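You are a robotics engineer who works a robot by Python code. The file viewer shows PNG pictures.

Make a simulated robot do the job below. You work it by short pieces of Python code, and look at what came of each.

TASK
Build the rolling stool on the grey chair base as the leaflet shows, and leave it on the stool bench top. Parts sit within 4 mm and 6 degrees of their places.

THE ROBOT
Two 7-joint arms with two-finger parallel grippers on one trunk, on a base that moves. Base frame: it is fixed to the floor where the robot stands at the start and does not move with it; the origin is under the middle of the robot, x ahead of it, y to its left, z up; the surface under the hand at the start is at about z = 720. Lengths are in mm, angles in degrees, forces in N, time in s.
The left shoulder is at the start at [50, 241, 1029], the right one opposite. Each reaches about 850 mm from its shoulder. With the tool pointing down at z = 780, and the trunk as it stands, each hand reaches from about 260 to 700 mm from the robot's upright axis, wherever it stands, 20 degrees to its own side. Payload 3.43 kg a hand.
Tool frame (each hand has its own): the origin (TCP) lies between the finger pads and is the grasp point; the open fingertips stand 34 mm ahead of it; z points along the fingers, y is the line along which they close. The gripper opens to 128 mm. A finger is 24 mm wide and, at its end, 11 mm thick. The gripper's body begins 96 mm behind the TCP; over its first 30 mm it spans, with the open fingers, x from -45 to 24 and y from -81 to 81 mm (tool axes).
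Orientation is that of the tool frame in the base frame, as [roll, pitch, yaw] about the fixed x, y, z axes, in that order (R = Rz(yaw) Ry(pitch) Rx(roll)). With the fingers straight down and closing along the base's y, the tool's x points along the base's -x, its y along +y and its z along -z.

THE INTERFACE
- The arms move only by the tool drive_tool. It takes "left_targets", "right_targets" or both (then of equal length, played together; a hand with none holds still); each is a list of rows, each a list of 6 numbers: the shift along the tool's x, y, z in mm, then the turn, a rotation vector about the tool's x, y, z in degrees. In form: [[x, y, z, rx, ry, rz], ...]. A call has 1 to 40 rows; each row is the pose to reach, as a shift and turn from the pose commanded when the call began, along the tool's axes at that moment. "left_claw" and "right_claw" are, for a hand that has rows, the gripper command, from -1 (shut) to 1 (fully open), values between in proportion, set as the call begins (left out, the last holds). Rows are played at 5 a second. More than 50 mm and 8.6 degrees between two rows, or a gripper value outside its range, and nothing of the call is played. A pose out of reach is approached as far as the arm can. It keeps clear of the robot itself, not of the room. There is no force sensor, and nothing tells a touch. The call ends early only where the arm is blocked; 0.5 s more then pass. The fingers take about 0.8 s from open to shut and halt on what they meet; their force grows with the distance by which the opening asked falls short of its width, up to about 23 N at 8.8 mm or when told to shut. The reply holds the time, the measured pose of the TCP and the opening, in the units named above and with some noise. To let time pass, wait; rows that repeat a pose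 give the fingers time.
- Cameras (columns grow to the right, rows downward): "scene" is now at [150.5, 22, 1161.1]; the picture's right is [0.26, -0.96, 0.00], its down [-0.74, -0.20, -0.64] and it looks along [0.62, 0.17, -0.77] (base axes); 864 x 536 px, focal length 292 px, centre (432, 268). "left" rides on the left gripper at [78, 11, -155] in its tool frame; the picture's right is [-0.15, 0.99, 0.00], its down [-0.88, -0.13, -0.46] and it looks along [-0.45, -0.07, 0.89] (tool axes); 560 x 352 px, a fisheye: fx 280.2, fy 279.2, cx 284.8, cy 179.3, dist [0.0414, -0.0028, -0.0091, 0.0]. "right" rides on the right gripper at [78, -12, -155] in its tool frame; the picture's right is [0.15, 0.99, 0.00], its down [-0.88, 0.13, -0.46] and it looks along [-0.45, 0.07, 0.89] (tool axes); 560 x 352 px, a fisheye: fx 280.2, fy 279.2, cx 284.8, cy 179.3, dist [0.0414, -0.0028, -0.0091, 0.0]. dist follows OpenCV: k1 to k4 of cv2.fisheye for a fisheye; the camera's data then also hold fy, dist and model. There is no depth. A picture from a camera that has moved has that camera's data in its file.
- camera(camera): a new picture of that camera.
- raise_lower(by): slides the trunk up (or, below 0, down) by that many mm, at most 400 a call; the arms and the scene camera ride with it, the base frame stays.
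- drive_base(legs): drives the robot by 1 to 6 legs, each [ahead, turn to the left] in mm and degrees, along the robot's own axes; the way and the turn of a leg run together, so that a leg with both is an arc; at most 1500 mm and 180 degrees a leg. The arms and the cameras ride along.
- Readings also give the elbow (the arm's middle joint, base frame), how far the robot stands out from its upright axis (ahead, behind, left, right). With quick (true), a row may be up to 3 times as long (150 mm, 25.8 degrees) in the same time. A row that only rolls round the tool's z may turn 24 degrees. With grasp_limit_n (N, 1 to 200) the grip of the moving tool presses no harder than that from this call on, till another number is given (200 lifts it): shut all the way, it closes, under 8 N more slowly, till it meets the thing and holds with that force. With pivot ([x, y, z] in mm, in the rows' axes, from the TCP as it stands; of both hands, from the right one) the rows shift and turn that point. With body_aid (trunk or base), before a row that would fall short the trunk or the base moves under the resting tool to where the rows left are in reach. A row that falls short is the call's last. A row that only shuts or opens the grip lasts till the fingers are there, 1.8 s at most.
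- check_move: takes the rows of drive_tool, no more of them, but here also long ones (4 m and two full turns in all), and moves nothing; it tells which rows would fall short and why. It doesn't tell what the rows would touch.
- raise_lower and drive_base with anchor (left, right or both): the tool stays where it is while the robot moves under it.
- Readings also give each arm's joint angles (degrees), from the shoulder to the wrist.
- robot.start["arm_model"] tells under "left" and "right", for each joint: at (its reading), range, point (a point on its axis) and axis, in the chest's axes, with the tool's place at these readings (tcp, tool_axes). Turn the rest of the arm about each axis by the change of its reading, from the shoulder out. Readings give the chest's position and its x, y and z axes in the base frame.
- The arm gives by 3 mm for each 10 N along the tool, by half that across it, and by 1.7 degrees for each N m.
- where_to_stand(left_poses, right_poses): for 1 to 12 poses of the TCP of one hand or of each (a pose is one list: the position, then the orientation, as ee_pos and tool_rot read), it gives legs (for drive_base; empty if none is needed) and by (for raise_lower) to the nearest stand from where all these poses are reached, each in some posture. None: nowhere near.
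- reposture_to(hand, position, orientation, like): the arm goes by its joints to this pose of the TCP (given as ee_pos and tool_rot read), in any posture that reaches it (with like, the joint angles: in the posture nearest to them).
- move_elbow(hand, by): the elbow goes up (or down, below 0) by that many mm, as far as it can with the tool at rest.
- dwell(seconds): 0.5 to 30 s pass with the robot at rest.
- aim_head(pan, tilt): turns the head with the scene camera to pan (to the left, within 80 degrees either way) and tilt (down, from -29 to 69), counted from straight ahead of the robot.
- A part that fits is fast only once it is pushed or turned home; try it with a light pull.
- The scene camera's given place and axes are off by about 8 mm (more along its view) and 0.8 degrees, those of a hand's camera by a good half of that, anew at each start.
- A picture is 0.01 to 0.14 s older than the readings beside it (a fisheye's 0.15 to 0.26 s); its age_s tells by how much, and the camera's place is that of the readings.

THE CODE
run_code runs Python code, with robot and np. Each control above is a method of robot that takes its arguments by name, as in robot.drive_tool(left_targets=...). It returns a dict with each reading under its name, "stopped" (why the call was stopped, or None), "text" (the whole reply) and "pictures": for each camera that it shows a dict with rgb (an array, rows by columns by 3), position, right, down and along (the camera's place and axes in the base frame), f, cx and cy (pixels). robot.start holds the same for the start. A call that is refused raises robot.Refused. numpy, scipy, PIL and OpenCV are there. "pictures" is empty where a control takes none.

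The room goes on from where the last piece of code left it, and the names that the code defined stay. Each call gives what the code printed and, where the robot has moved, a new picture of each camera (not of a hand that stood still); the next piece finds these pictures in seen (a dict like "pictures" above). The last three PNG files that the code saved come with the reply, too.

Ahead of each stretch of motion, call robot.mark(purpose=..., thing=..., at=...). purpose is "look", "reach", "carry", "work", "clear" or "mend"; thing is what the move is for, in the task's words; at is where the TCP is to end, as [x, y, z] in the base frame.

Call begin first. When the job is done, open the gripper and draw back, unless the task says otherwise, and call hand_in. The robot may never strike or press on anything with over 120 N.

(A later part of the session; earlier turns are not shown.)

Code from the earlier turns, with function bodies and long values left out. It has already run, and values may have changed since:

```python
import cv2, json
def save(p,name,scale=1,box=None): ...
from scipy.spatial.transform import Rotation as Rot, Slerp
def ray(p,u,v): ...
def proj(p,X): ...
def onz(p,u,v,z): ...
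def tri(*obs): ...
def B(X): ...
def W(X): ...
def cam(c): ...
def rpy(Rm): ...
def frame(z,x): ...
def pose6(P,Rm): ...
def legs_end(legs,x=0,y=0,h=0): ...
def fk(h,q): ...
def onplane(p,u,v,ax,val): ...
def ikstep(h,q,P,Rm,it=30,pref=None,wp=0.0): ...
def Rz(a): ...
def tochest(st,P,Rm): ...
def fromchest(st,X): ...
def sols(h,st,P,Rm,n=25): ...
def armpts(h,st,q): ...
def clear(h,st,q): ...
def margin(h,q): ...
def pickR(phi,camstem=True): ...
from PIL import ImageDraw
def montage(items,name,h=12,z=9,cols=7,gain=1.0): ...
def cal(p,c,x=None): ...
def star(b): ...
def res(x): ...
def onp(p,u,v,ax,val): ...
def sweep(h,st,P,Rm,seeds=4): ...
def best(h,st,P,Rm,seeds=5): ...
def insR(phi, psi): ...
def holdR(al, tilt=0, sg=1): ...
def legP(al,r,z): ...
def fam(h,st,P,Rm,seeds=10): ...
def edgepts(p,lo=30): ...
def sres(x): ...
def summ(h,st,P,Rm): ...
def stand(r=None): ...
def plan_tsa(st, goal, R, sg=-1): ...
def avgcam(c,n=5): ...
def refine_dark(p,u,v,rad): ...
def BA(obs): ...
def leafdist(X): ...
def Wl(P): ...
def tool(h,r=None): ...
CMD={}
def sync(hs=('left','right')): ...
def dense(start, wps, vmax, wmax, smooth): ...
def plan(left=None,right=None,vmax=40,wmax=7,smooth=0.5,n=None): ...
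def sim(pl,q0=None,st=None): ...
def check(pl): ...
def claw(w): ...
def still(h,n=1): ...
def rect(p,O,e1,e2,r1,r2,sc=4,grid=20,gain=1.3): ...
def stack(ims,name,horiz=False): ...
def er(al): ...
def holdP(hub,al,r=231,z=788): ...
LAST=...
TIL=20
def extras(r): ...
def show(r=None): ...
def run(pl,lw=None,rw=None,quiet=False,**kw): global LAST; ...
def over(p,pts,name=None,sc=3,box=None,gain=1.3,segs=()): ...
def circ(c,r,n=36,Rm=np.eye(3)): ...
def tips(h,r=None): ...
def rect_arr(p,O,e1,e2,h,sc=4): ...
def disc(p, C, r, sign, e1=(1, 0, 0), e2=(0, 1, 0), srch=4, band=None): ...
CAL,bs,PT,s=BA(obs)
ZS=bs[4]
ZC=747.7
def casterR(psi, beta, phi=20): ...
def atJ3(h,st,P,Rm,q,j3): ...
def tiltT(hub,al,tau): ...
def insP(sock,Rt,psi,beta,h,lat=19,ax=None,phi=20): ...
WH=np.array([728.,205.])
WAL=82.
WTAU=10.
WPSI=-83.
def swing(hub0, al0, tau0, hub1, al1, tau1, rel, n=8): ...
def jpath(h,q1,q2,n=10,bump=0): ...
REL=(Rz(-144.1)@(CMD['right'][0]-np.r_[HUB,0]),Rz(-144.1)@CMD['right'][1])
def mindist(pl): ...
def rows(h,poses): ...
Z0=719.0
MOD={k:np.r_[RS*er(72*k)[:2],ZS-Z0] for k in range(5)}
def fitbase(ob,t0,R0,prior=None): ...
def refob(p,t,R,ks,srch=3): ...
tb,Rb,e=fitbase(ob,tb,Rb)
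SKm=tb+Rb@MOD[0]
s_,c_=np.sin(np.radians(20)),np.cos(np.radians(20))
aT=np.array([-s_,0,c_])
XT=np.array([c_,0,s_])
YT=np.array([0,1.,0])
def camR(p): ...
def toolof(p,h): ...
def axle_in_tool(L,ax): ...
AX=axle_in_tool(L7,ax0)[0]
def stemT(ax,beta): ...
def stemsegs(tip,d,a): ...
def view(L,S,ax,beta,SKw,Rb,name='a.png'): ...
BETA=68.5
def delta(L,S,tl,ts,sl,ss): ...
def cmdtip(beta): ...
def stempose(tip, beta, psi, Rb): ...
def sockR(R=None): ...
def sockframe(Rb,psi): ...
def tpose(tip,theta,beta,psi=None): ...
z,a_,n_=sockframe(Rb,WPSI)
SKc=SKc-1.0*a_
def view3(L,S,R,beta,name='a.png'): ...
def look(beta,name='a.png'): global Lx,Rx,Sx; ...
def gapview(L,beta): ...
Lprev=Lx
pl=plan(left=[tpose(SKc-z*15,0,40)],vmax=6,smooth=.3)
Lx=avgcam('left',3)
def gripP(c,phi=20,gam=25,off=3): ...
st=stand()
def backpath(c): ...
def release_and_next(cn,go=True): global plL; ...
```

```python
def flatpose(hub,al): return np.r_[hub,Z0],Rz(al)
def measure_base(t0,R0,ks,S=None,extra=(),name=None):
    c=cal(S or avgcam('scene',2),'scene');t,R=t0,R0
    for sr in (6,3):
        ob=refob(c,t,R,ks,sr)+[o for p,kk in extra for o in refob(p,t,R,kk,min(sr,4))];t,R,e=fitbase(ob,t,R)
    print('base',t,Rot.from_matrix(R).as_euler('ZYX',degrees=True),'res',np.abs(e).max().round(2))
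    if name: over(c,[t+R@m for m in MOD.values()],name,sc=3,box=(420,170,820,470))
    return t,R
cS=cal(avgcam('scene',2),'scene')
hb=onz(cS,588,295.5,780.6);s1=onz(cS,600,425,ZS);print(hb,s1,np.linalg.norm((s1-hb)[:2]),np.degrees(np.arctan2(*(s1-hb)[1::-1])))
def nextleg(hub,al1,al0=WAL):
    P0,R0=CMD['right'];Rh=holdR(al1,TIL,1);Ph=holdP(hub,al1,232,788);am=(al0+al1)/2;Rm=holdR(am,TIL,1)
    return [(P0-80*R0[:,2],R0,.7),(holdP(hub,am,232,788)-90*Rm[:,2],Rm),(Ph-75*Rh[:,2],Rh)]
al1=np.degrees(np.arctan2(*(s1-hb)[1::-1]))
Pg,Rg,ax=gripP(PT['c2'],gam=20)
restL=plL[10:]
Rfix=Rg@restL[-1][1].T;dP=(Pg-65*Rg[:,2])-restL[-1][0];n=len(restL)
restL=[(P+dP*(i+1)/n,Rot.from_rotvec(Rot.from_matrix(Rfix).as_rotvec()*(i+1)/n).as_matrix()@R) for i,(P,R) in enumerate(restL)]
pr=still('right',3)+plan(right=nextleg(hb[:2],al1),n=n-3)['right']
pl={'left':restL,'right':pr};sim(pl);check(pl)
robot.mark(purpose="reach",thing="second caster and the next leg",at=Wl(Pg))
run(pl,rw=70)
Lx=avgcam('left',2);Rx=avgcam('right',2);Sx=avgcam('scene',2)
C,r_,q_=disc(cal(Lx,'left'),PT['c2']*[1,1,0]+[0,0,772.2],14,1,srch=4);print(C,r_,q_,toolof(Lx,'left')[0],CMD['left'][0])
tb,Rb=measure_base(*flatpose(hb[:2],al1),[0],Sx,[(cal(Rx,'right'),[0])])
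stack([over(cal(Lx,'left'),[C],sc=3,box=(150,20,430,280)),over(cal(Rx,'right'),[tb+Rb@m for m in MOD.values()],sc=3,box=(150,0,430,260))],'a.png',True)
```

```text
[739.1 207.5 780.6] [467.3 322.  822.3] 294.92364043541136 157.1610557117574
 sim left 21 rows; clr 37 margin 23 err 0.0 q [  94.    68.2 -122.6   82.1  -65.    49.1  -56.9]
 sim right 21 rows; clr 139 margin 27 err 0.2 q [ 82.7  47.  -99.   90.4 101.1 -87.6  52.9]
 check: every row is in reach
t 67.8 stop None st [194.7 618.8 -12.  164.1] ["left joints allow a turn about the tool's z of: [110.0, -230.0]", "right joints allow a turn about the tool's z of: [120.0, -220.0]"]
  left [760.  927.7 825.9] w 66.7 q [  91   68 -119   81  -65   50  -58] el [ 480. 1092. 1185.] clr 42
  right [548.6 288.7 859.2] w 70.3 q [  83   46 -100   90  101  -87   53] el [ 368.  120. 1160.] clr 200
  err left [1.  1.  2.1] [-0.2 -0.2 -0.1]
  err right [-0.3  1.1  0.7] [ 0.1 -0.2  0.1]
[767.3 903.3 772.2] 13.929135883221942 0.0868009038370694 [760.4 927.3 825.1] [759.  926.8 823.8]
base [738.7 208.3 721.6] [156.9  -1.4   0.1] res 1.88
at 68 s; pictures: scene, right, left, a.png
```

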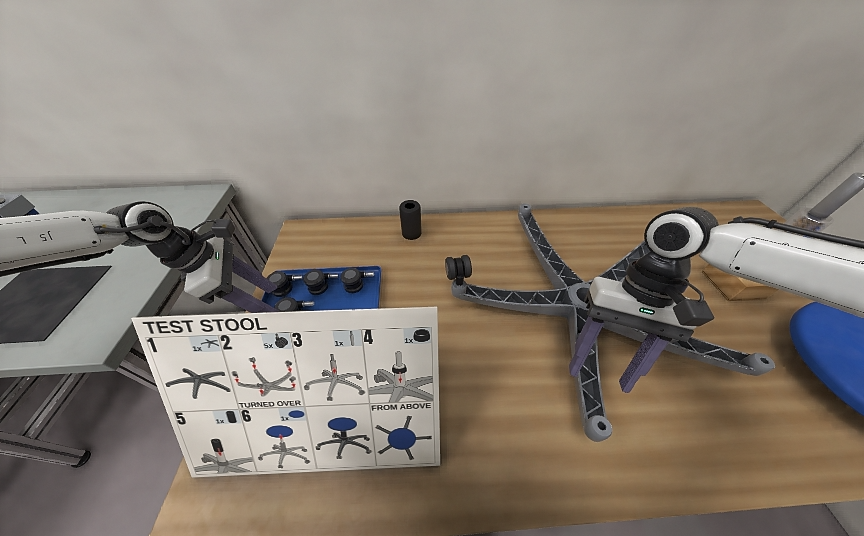

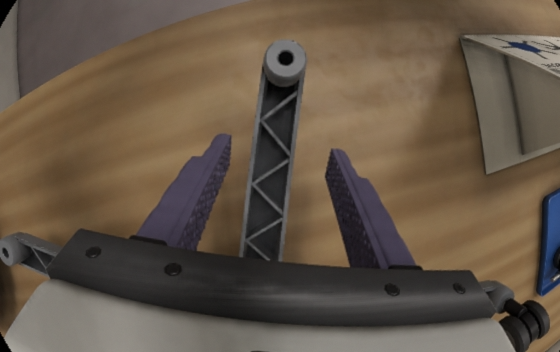

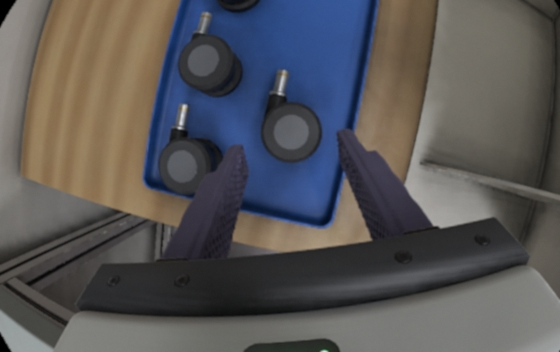

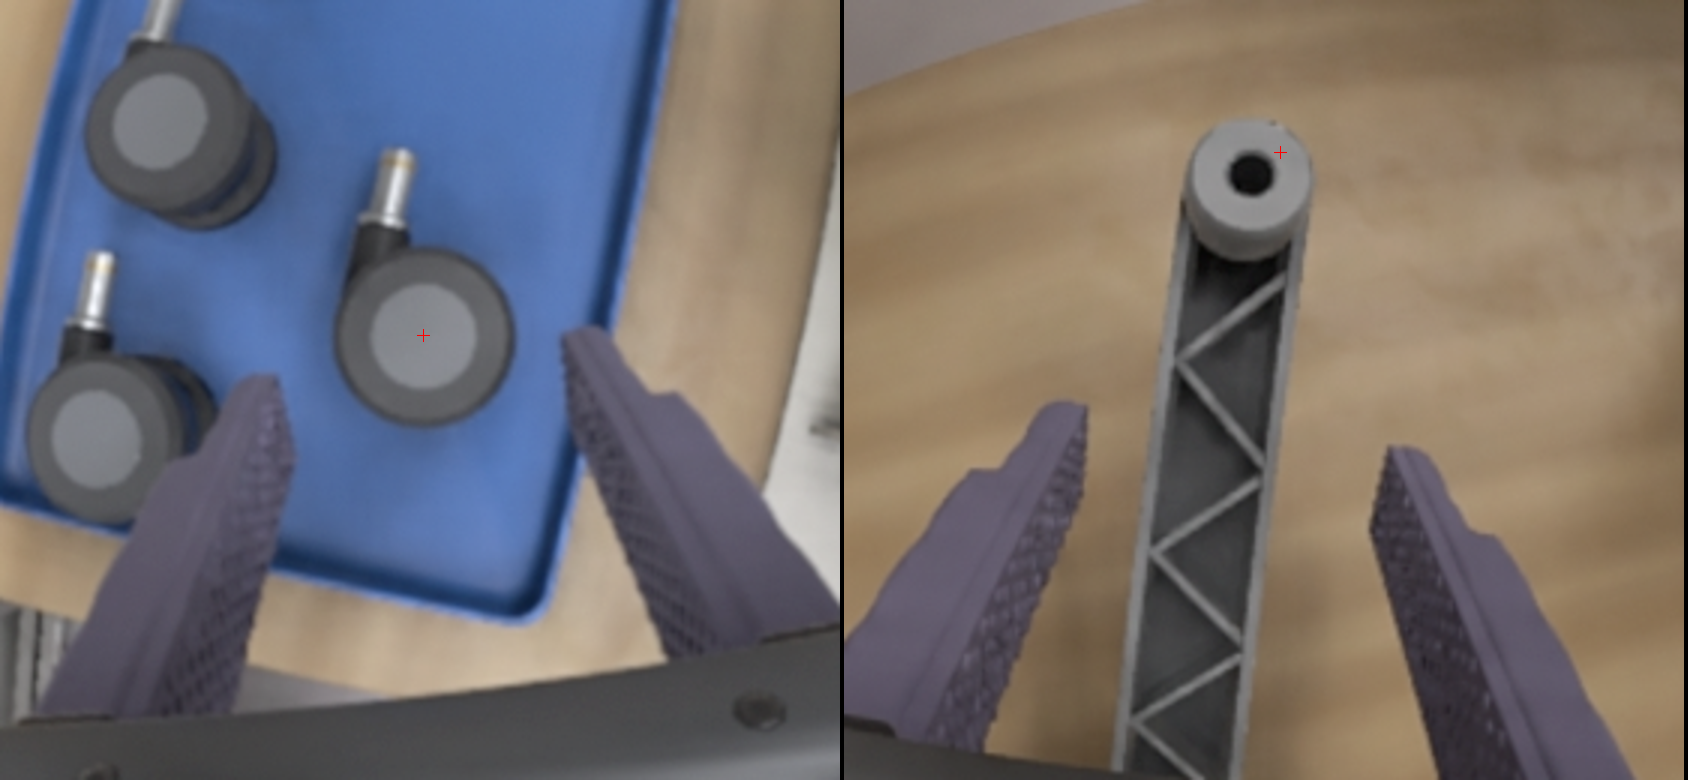

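```python
def findsock(p,C,R,h=22,rin=5.8,rout=13.5):
    im,aa,bb=rect_arr(p,C,R[:,0],R[:,1],h+rout+1,2);g=im.mean(2);sat=im[...,0]-im[...,2]
    a=np.arange(-rout,rout+.01,.5);rr=np.hypot(*np.meshgrid(a,a));ki=(rr<rin*.8).astype(np.float32);ko=((rr>rin*1.35)&(rr<rout*.95)).astype(np.float32);ki/=ki.sum();ko/=ko.sum()
    F=lambda x,k:cv2.filter2D(x.astype(np.float32),-1,k);mo=F(g,ko);sd=np.sqrt(np.maximum(F(g*g,ko)-mo*mo,0))
    sc=mo-F(g,ki)-1.0*sd-1.0*F(np.abs(sat),ko);sc[np.hypot(aa,bb)>h]=-1e9;i=np.unravel_index(sc.argmax(),sc.shape)
    return np.array(C)+aa[i]*R[:,0]+bb[i]*R[:,1],sc[i]
def measure_base(t0,R0,views,name=None,h=22):
    ob=[]
    for p,ks in views:
        for k in ks:
            rin,rout=(23.5,36) if k=='hub' else (5.8,13.5)
            C,sc=findsock(p,t0+R0@MOD[k],R0,h,rin,rout)
            if sc<12: print('  skip',k,round(float(sc)));continue
            C,r,q=disc(p,C,rin,-1,R0[:,0],R0[:,1],srch=2.5);ob.append((k,p,*proj(p,C)))
    t,R,e=fitbase(ob,t0,R0)
    print('base',t,Rot.from_matrix(R).as_euler('ZYX',degrees=True),'n',len(ob),'res',np.abs(e).max(1).round(2).tolist())
    if name: stack([over(p,[t+R@m for m in MOD.values()],sc=2,box=(420,170,820,470) if p['f']>290 else (0,0,560,352)) for p,_ in views],name,True)
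    return t,R
tb,Rb=measure_base(*flatpose(hb[:2],al1),[(cal(Sx,'scene'),[0,1,3]),(cal(Rx,'right'),[0,1])],'a.png')
```

```text
base [744.5 206.1 718.7] [158.   -0.1  -0. ] n 5 res [0.29, 0.13, 0.12, 0.15, 0.08]
at 68 s; pictures: a.png
```

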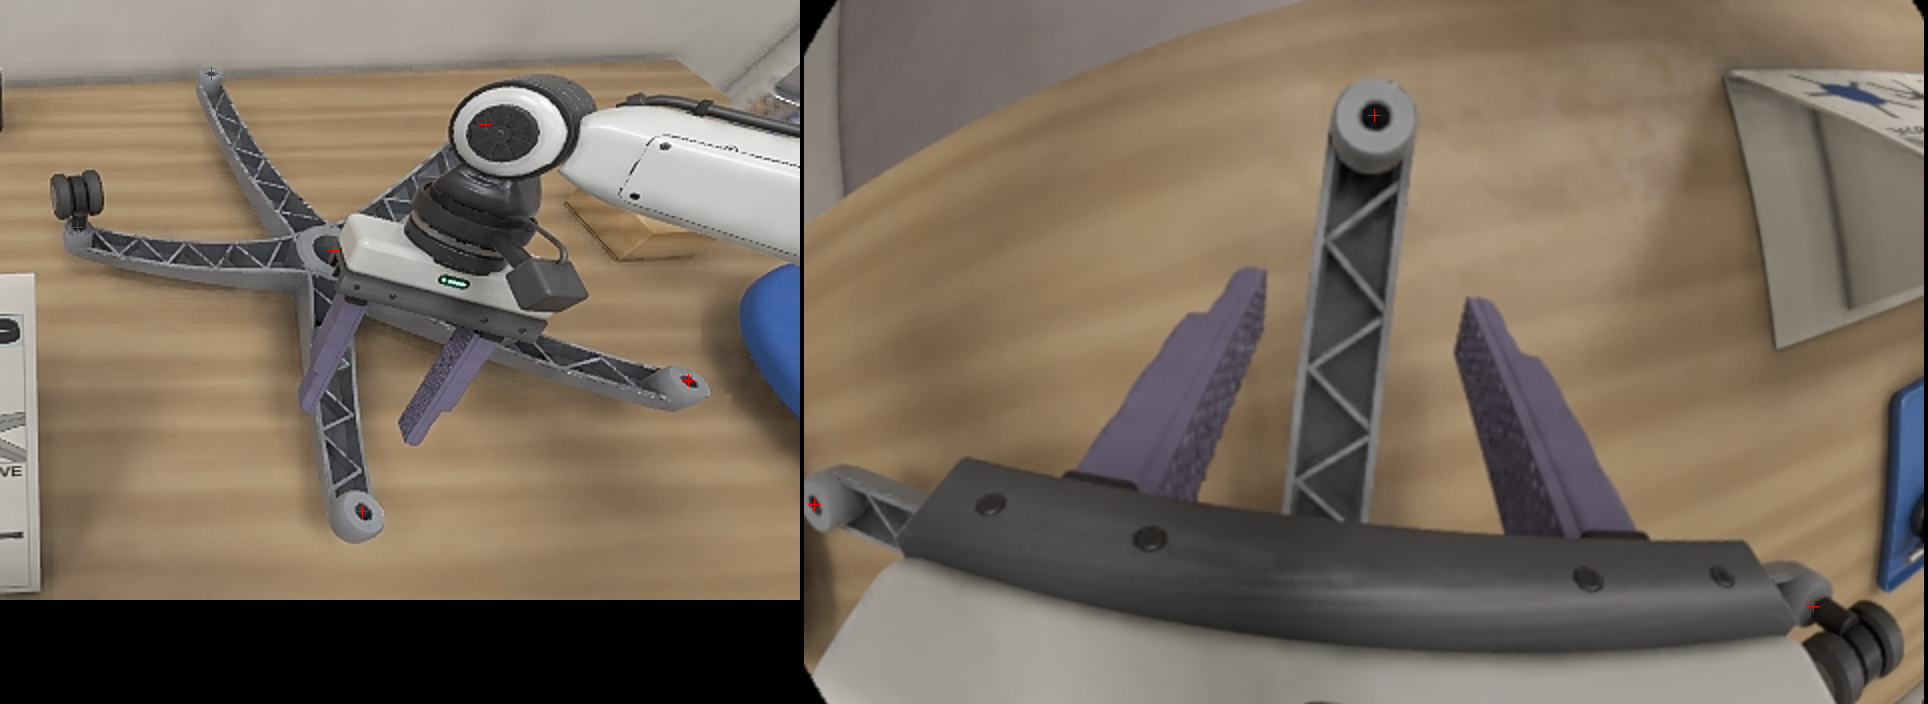

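```python
def resync(h,p):
    a=tool(h);b=toolof(p,h);CMD[h]=((a[0]+b[0])/2,Rot.from_matrix(np.array([a[1],b[1],CMD[h][1]])).mean().as_matrix())
def grip_both(C,gam,tb,Rb,name):
    global REL,AX,HUB0,AL0
    resync('left',Lx);resync('right',Rx)
    Pg,Rg,AX=gripP(C,gam=gam)
    REL=(np.array([232,0,788.]),holdR(0,TIL,1));Ph=tb+Rb@(REL[0]-[0,0,Z0]);Rh=Rb@REL[1]
    HUB0=tb[:2].copy();AL0=np.degrees(np.arctan2(Rb[1,0],Rb[0,0]))%360
    robot.mark(purpose="reach",thing=name,at=Wl(Pg))
    run(plan(left=[(Pg-35*Rg[:,2],Rg),(Pg,Rg)],right=[(Ph-45*Rh[:,2],Rh),(Ph,Rh)],vmax=22),quiet=True)
    run({'left':still('left'),'right':still('right')},lw=0,rw=0)
    L=avgcam('left',2);ax,r,q=axle_in_tool(L,AX);print('axle',AX,'->',ax,r,q);AX=ax
    P,Rm=toolof(L,'left');rect(cal(L,'left'),P+Rm@AX,Rm@YT,Rm@XT,(-35,65),(-30,65),7,10).save('a.png')
grip_both(C,20,tb,Rb,"second caster and the next leg")
```

```text
t 70.7 stop None st [194.7 618.7 -12.  164. ] ["left joints allow a turn about the tool's z of: [110.0, -240.0]", "right joints allow a turn about the tool's z of: [120.0, -220.0]"]
  left [765.1 906.5 761.9] w 49.3 q [  84   60 -122   73  -60   41  -61] el [ 510. 1060. 1164.] clr 31
  right [528.3 292.8 789.2] w 37.9 q [  76   45 -103   88   97  -79   51] el [ 368.  123. 1130.] clr 194
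  err left [-1.4  0.9 -0.8] [0.3 0.2 0. ]
  err right [-1.1 -0.   1. ] [ 0.1 -0.   0.2]
axle [-2.8  0.  15. ] -> [-3.5  0.5 14.7] 14.109136792790906 0.08787736121670431
at 71 s; pictures: scene, right, left, a.png
```

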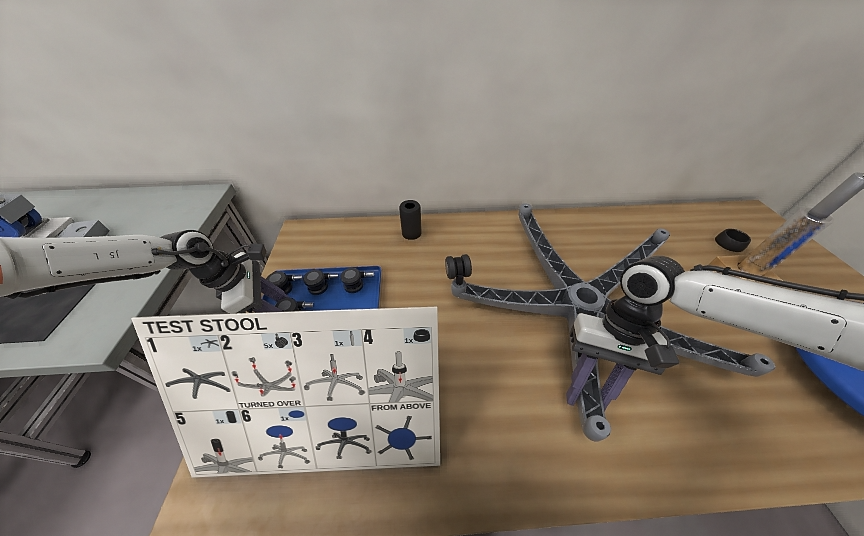

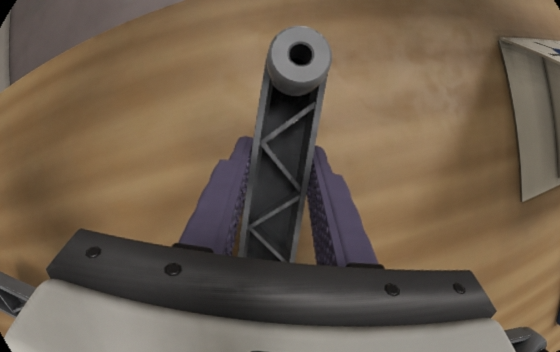

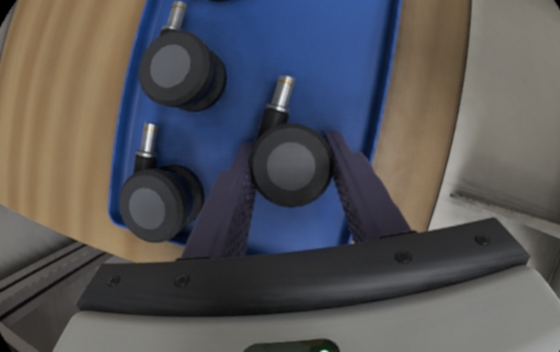

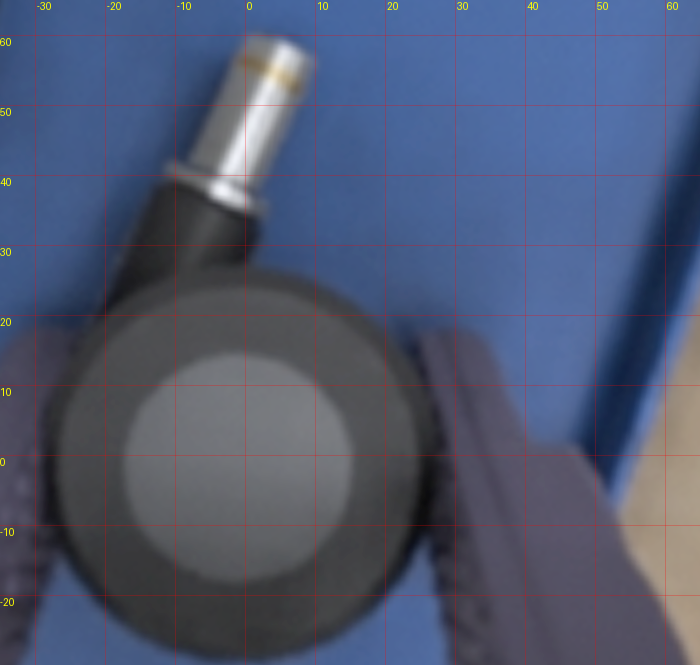

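```python
WH=np.array([740.,205.]);WAL=84.
def carry(name,wr=None):
    global Rb,tb,SKm,BETA,Lx,Sx,Rx,pl
    st=stand();xe=(12-AX[0])/c_;BETA=np.degrees(np.arctan2(25,xe)+np.arcsin(11/np.hypot(25,xe)))+2.3
    T,Rt=tiltT(WH,WAL,WTAU);tb=T(np.r_[WH,Z0]);Rb=Rt@Rz(WAL);SKm=tb+Rb@MOD[0];z,a,n=sockframe(Rb,WPSI)
    Pi,Ri=tpose(SKm-a*38+z*16,19,BETA);P1=CMD['left'][0]+[0,0,105];R1=CMD['left'][1]
    q1,_=atJ3('left',st,P1,R1,np.array(LAST['left_joint angles']),-122);q2,_=atJ3('left',st,Pi,Ri,[85,17,-125,50,20,55,130],-124)
    wl=[(P1,R1)]+jpath('left',q1,q2,bump=25);wl[-1]=(Pi,Ri)
    pl=plan(left=wl,wmax=8.2,smooth=.4);n=len(pl['left'])
    pr=plan(right=wr or swing(HUB0,AL0,0,WH,WAL,WTAU,REL),n=22)['right'];pl['right']=pr+[pr[-1]]*(n-22)
    sim(pl);txt=robot.check_move(**{h+'_targets':rows(h,p) for h,p in pl.items()})['text'];print(txt,'beta',BETA)
    assert 'every row' in txt
    robot.mark(purpose="carry",thing=name,at=Wl(Pi));run(pl)
    Lx=avgcam('left',3);Rx=avgcam('right',2);Sx=avgcam('scene',3)
def stemview(L,beta):
    P,Rm=toolof(L,'left');tip,d,n=stemT(AX,beta);return rect(cal(L,'left'),P+Rm@tip,Rm@n,-Rm@d,(-16,16),(-8,36),14,4,1.6)
carry("second caster")
tb,Rb=measure_base(tb,Rb,[(cal(Sx,'scene'),[0,1,2,'hub']),(cal(Rx,'right'),[0])],'b.png');SKm=tb+Rb@MOD[0]
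print(axle_in_tool(Lx,AX));stemview(Lx,BETA).save('a.png')
```

```text
sim left 32 rows; clr 35 margin 20 err 0.2 q [  91.5   25.5 -126.8   62.3   18.    53.1  129.3]
 sim right 32 rows; clr 101 margin 36 err 0.2 q [ 74.3  16.4 -89.5  43.  112.7 -67.6 101.7]
every row is in reach beta 80.48934698790482
t 77.6 stop None st [194.7 618.7 -12.  161.7] ["left joints allow a turn about the tool's z of: [340.0, -50.0]", "right joints allow a turn about the tool's z of: [70.0, -270.0]"]
  left [762.1 518.3 959.6] w 49.4 q [  91   26 -126   61   17   54  130] el [ 596.  898. 1184.] clr 80
  right [761.2 422.2 832.7] w 37.9 q [ 74  15 -89  41 114 -69 100] el [ 465.  251. 1110.] clr 165
  err left [-0.   0.3 -2.9] [ 0.   0.3 -0.1]
  err right [-1.4  2.5 -1.1] [ 0.5 -0.1  1.4]
  skip 1 -13
  skip 2 -29
base [757.6 206.  725.6] [88.8 -9.6  0.6] n 3 res [0.06, 0.01, 0.02]
(array([-3.3,  0.4, 14.8]), np.float64(14.18695129720268), 0.09530432837808167)
at 78 s; pictures: scene, right, left, b.png, a.png
```

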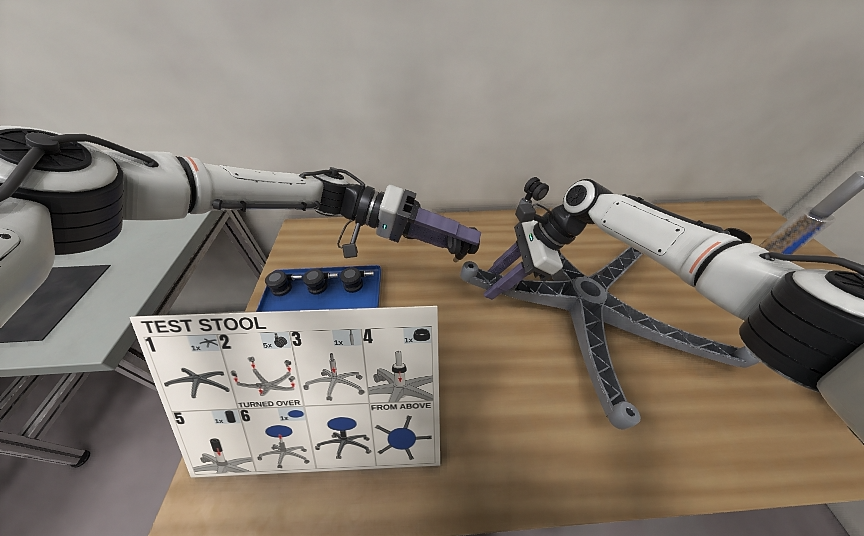

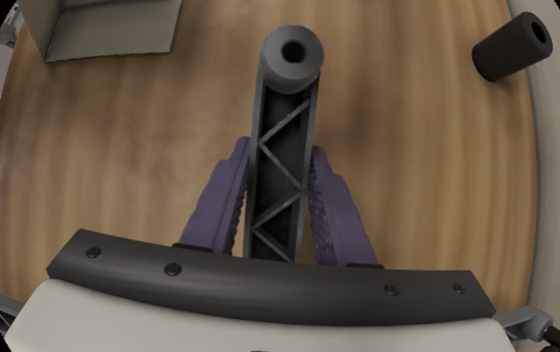

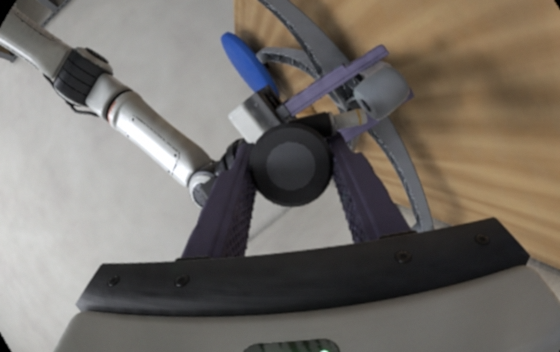

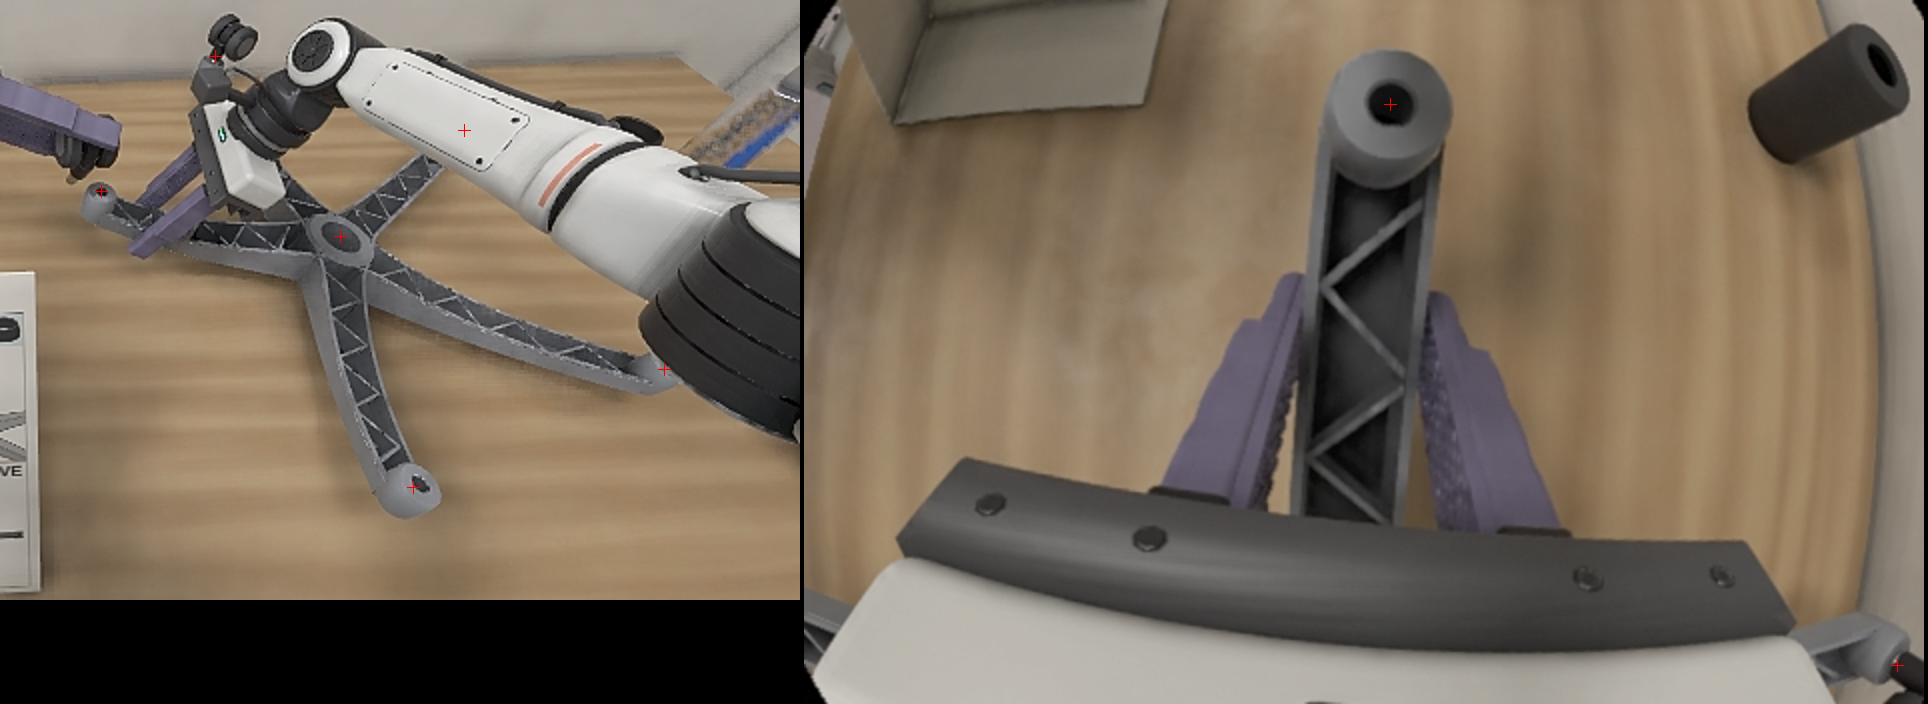

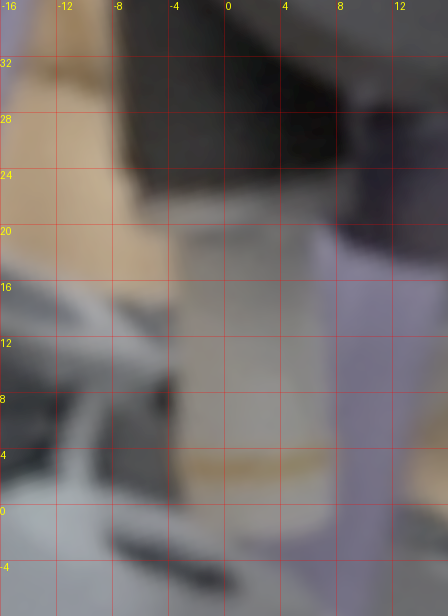

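```python
def axle_fit(L,ax):
    for i in range(3):
        ax,r,q=axle_in_tool(L,ax);ax=ax-aT*(r/13.9-1)*160
    return axle_in_tool(L,ax)[0]
AX=axle_fit(Lx,AX);print(AX)
tb,Rb=measure_base(tb,Rb,[(cal(Sx,'scene'),[0,1,'hub']),(cal(Rx,'right'),[0])]);SKm=tb+Rb@MOD[0];print(SKm)
BETA=82.5
def stemview(L,beta):
    P,Rm=toolof(L,'left');tip,d,n=stemT(AX,beta);im=rect(cal(L,'left'),P+Rm@tip,Rm@n,-Rm@d,(-16,16),(-8,36),14,4,1.6);d=ImageDraw.Draw(im)
    for x in(-5.5,5.5): d.line([(x+16)*14,14*14,(x+16)*14,36*14],fill=(0,255,0))
    return im
stemview(Lx,BETA).save('b.png')
tw=view(Lx,Sx,AX,BETA,SKm,Rb)
```

```text
[-1.9  0.6 11.8]
base [756.6 205.9 725.7] [89.  -9.5  1.7] n 4 res [0.07, 0.04, 0.02, 0.03]
[764.8 483.2 876.9]
box (np.int64(323), np.int64(66), np.int64(407), np.int64(150)) tip px [364.3 113.4] sock px [365.4 101.8]
box (np.int64(442), np.int64(241), np.int64(484), np.int64(283)) tip px [455.4 259.1] sock px [470.5 265.6]
tip [765.4 515.8 898.2] sock [764.8 483.2 876.9] delta in leg frame [-35.7  -0.5 -15.6] stem dir [  3.3 -22.3]
at 78 s; pictures: b.png, a.png
```

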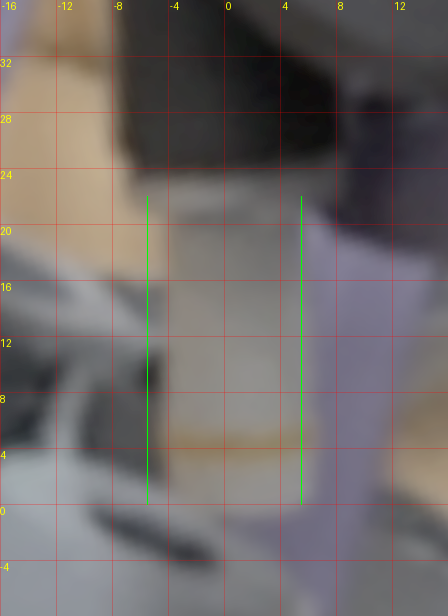

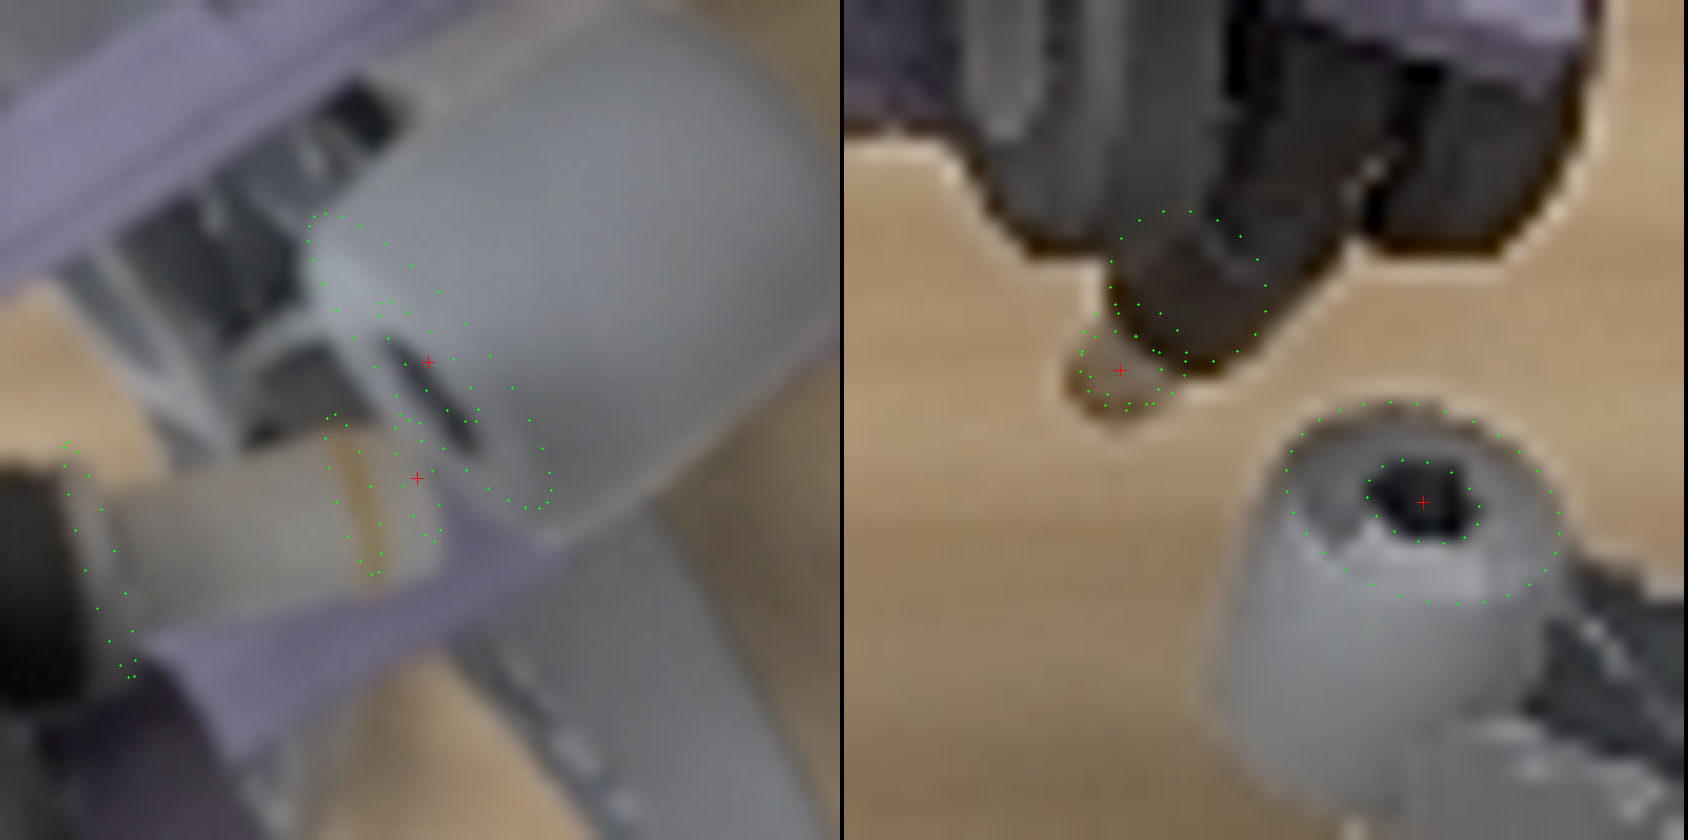

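```python
def hole_left(L):
    # dark-slit centroid of the socket mouth in the left picture, as a point at the model's distance along the axle
    c=cal(L,'left');z,a,n=sockframe(Rb,WPSI);im,aa,bb=rect_arr(c,SKm,n,z,12,4);g=im.mean(2)
    k=np.zeros((17,49),np.float32);k[6:11,6:43]=1/(5*37);k2=np.zeros_like(k);k2[0:3,6:43]=1;k2[14:17,6:43]=1;k2[6:11,0:2]=1;k2[6:11,47:]=1;k2/=k2.sum()
    sc=cv2.filter2D(g,-1,k2-k);sc[(np.abs(aa)>5)|(np.abs(bb)>4)]=-99;i=np.unravel_index(sc.argmax(),sc.shape);return aa[i],bb[i],sc[i]
def set_target(L,dn,dz,da=0):
    global SKc
    z,a,n=sockframe(Rb,WPSI);P,Rm=toolof(L,'left');tw=P+Rm@stemT(AX,BETA)[0];SKc=cmdtip(BETA)+(SKm+dn*n+dz*z+da*a-tw)
BETA=83.3;print(hole_left(Lx))
set_target(Lx,2.0,0.7)
def hover(name):
    z,a,n=sockframe(Rb,WPSI)
    pl=plan(left=[tpose(SKc+z*11-a*8+n*.7,19,BETA),tpose(SKc+z*4+n*.7,19,BETA)],vmax=14)
    robot.mark(purpose="carry",thing=name,at=Wl(pl['left'][-1][0]));run(pl);look(BETA);print(hole_left(Lx))
hover("second caster")
```

```text
(np.float64(1.75), np.float64(1.5), np.float32(37.51434))
t 78.9 stop None st [194.7 618.7 -12.  161.7] ["left joints allow a turn about the tool's z of: [330.0, -40.0]"]
  left [768.6 483.9 942.7] w 49.4 q [  86   18 -125   50   19   58  135] el [ 601.  857. 1159.] clr 85
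  right [761.2 422.2 832.7] w 37.9 q [ 74  15 -89  41 114 -69 100] el [ 466.  249. 1109.] clr 166
  err left [-0.6 -1.8 -3.1] [ 0.3  0.1 -0. ]
box (323, 71, 407, 155) tip px [365.  114.4] sock px [369.4 109.5]
box (454, 247, 488, 281) tip px [471.  263.8] sock px [470.4 265.6]
box (246, 1, 342, 97) tip px [296.5  49.7] sock px [293.   51.9]
model tip-sock: along axle 0.3 inner 1.1 up 4.3
(np.float64(0.5), np.float64(0.25), np.float32(37.833614))
at 79 s; pictures: scene, left, a.png
```

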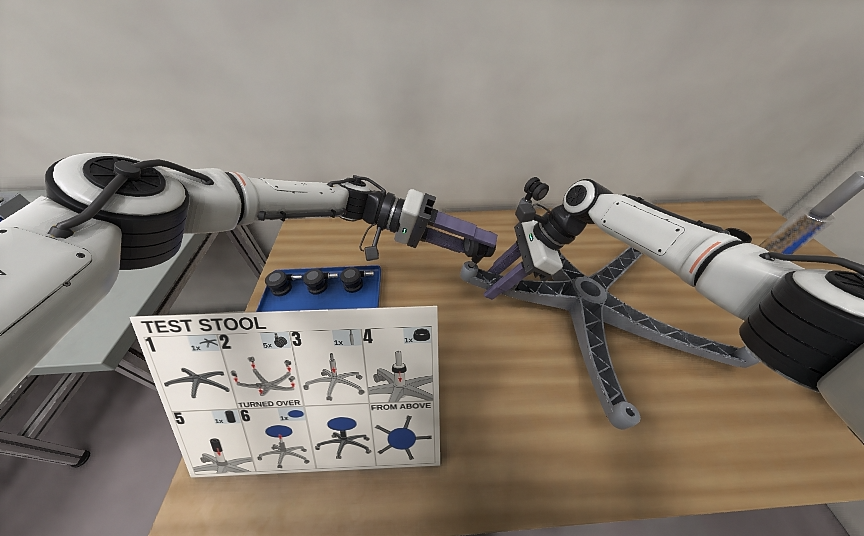

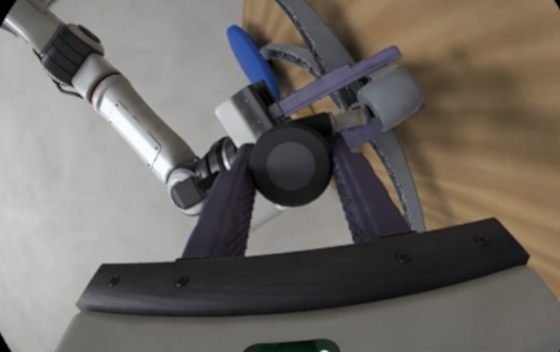

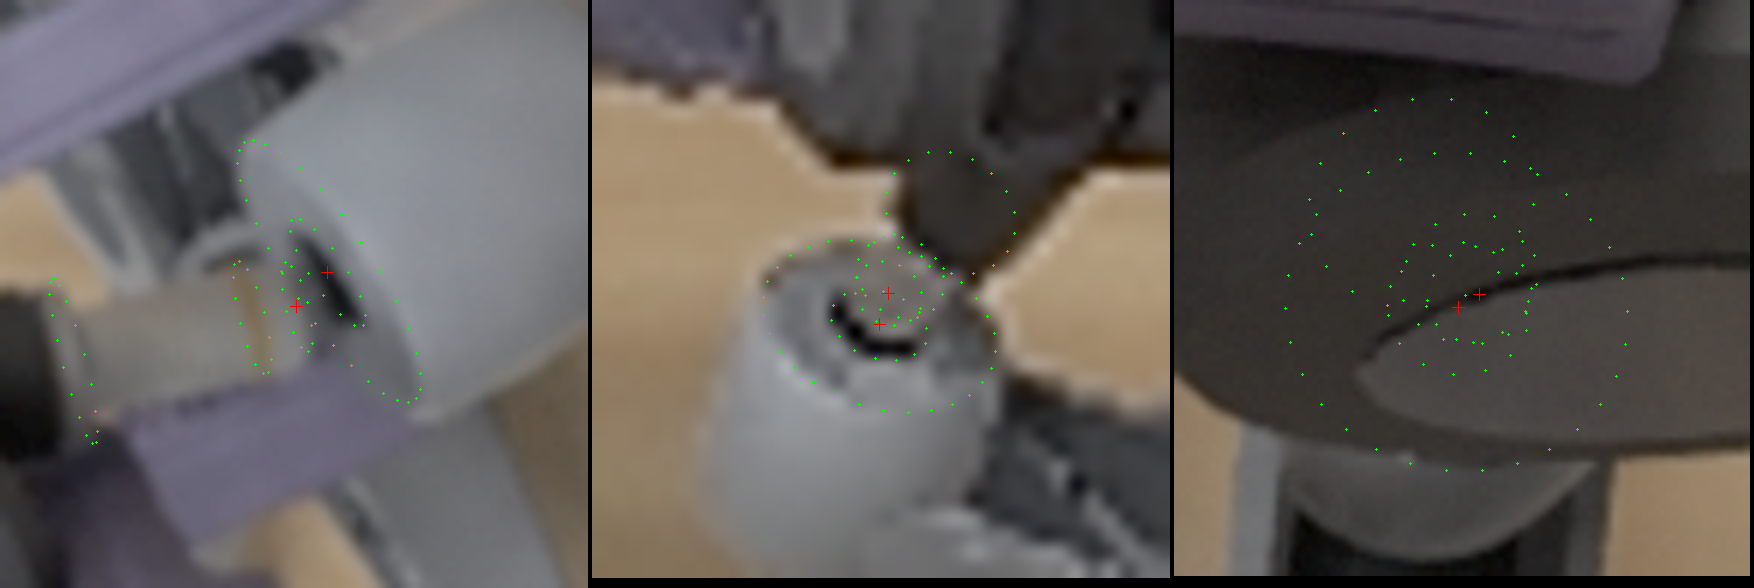

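```python
def seat(name):
    z,a,n=sockframe(Rb,WPSI);b0=BETA-19;f=lambda t:b0+(40-b0)*t
    wp=[tpose(SKc-z*3.8+n*.4,19,BETA),tpose(SKc-z*5,13,f(.1)+13),tpose(SKc-z*6.5,7,f(.3)+7),tpose(SKc-z*9,2,f(.5)+2),tpose(SKc-z*12,0,f(.75)),tpose(SKc-z*16,0,40)]
    pl=plan(left=wp,vmax=4,wmax=4,smooth=.25)
    robot.mark(purpose="work",thing=name,at=Wl(pl['left'][-1][0]));run(pl);look(40)
set_target(Lx,0.5,0.25,-0.4)
seat("second caster")
```

```text
t 81.4 stop None st [194.7 618.7 -12.  161.7] ["left joints allow a turn about the tool's z of: [320.0, -60.0]"]
  left [786.8 491.  921.7] w 49.4 q [  86   19 -124   52   11   50  116] el [ 603.  865. 1161.] clr 89
  right [761.3 422.3 832.6] w 37.9 q [ 74  15 -89  40 114 -69  99] el [ 467.  250. 1110.] clr 165
  err left [ 0.9 -1.3 -1.8] [-0. -0.  0.]
box (252, 57, 336, 141) tip px [311.2  77.1] sock px [296.8  93.8]
box (454, 247, 488, 281) tip px [467.8 269.6] sock px [470.4 265.6]
box (246, 1, 342, 97) tip px [293.1  58.1] sock px [292.6  52. ]
model tip-sock: along axle -1.2 inner 2.2 up -14.4
at 81 s; pictures: scene, left, a.png
```

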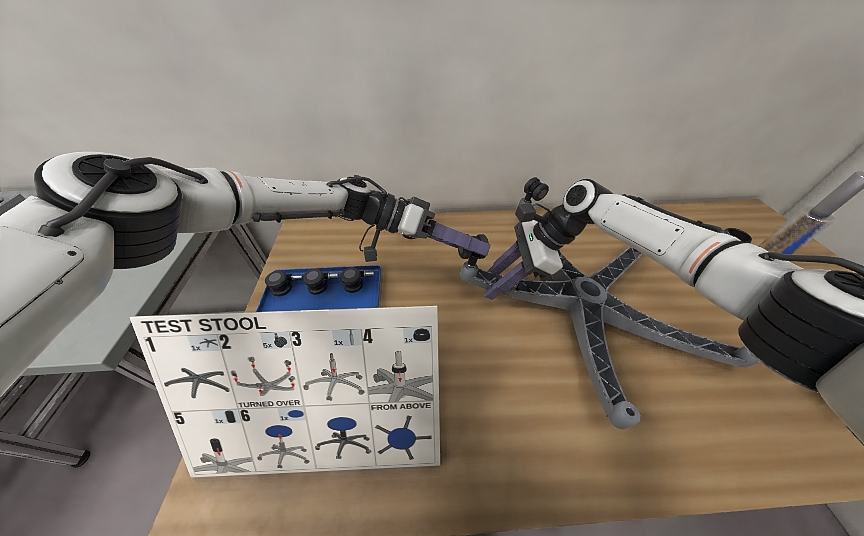

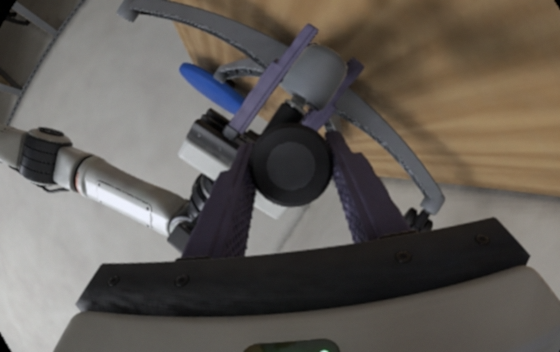

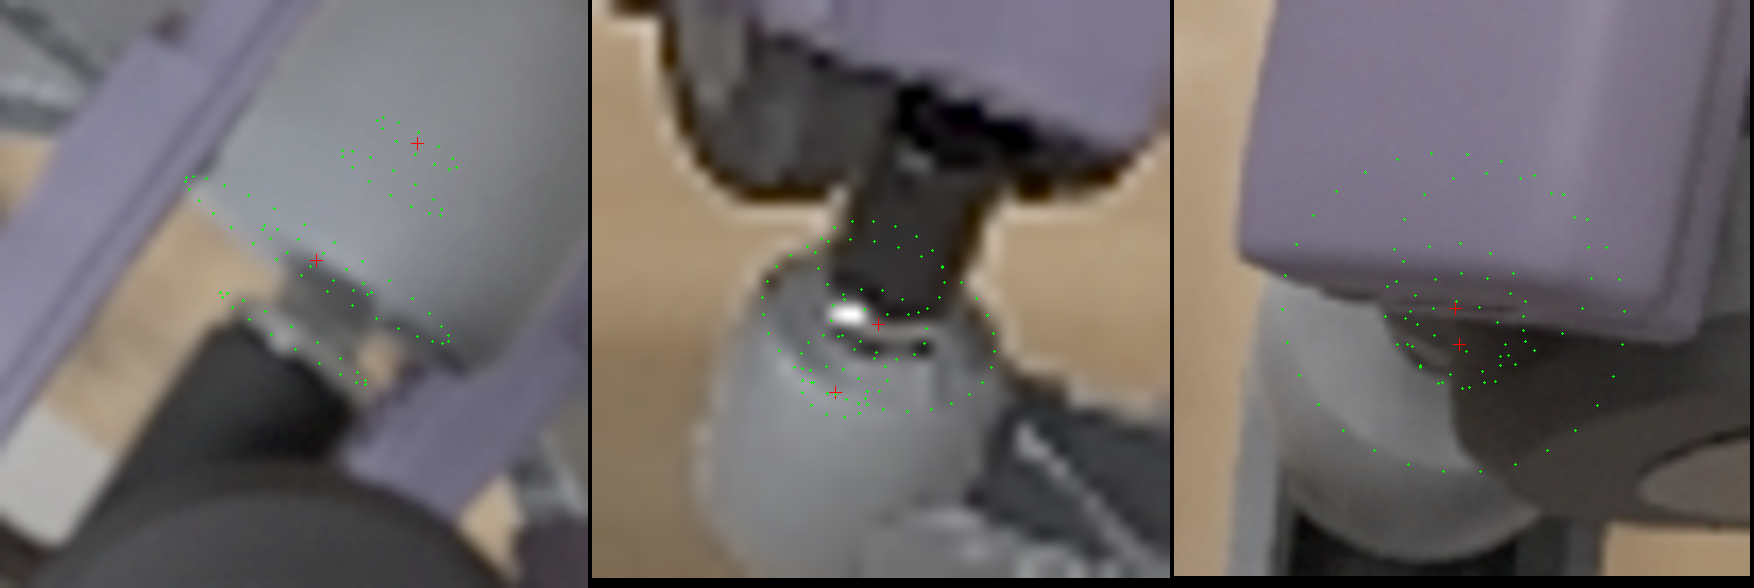

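```python
def press(name,extra=0):
    global SKc,Lx
    z=Rb[:,2];SKc=SKc-z*extra
    pl=plan(left=[tpose(SKc-z*35.5,0,40)],vmax=5,smooth=.3);robot.mark(purpose="work",thing=name,at=Wl(pl['left'][-1][0]));run(pl)
    La=avgcam('left',2)
    run(plan(left=[tpose(SKc-z*15,0,40)],vmax=7,smooth=.3));Lx=avgcam('left',2)
    stack([gapview(La,40),gapview(Lx,40)],'b.png',True)
press("second caster",2.0)
```

```text
t 82.7 stop None st [194.7 618.7 -12.  161.7] ["left joints allow a turn about the tool's z of: [310.0, -70.0]"]
  left [786.6 493.2 909.2] w 49.4 q [  84   19 -122   50   12   51  114] el [ 595.  865. 1148.] clr 77
  right [761.5 422.5 826.1] w 38.2 q [ 74  15 -90  40 113 -69 100] el [ 464.  252. 1108.] clr 164
  err left [ 1.3 -2.6  6.9] [-1.2  0.1 -0.2]
t 83.9 stop None st [194.7 618.8 -12.  161.7] ["left joints allow a turn about the tool's z of: [310.0, -60.0]"]
  left [785.6 489.  917.7] w 49.4 q [  86   19 -123   51   11   50  116] el [ 597.  865. 1159.] clr 87
  right [760.1 422.3 833.5] w 38.0 q [ 74  16 -89  42 114 -68 100] el [ 465.  248. 1110.] clr 165
  err left [-0.2 -3.4 -4.8] [ 0.1 -0.1 -0.4]
at 84 s; pictures: scene, left, b.png
```

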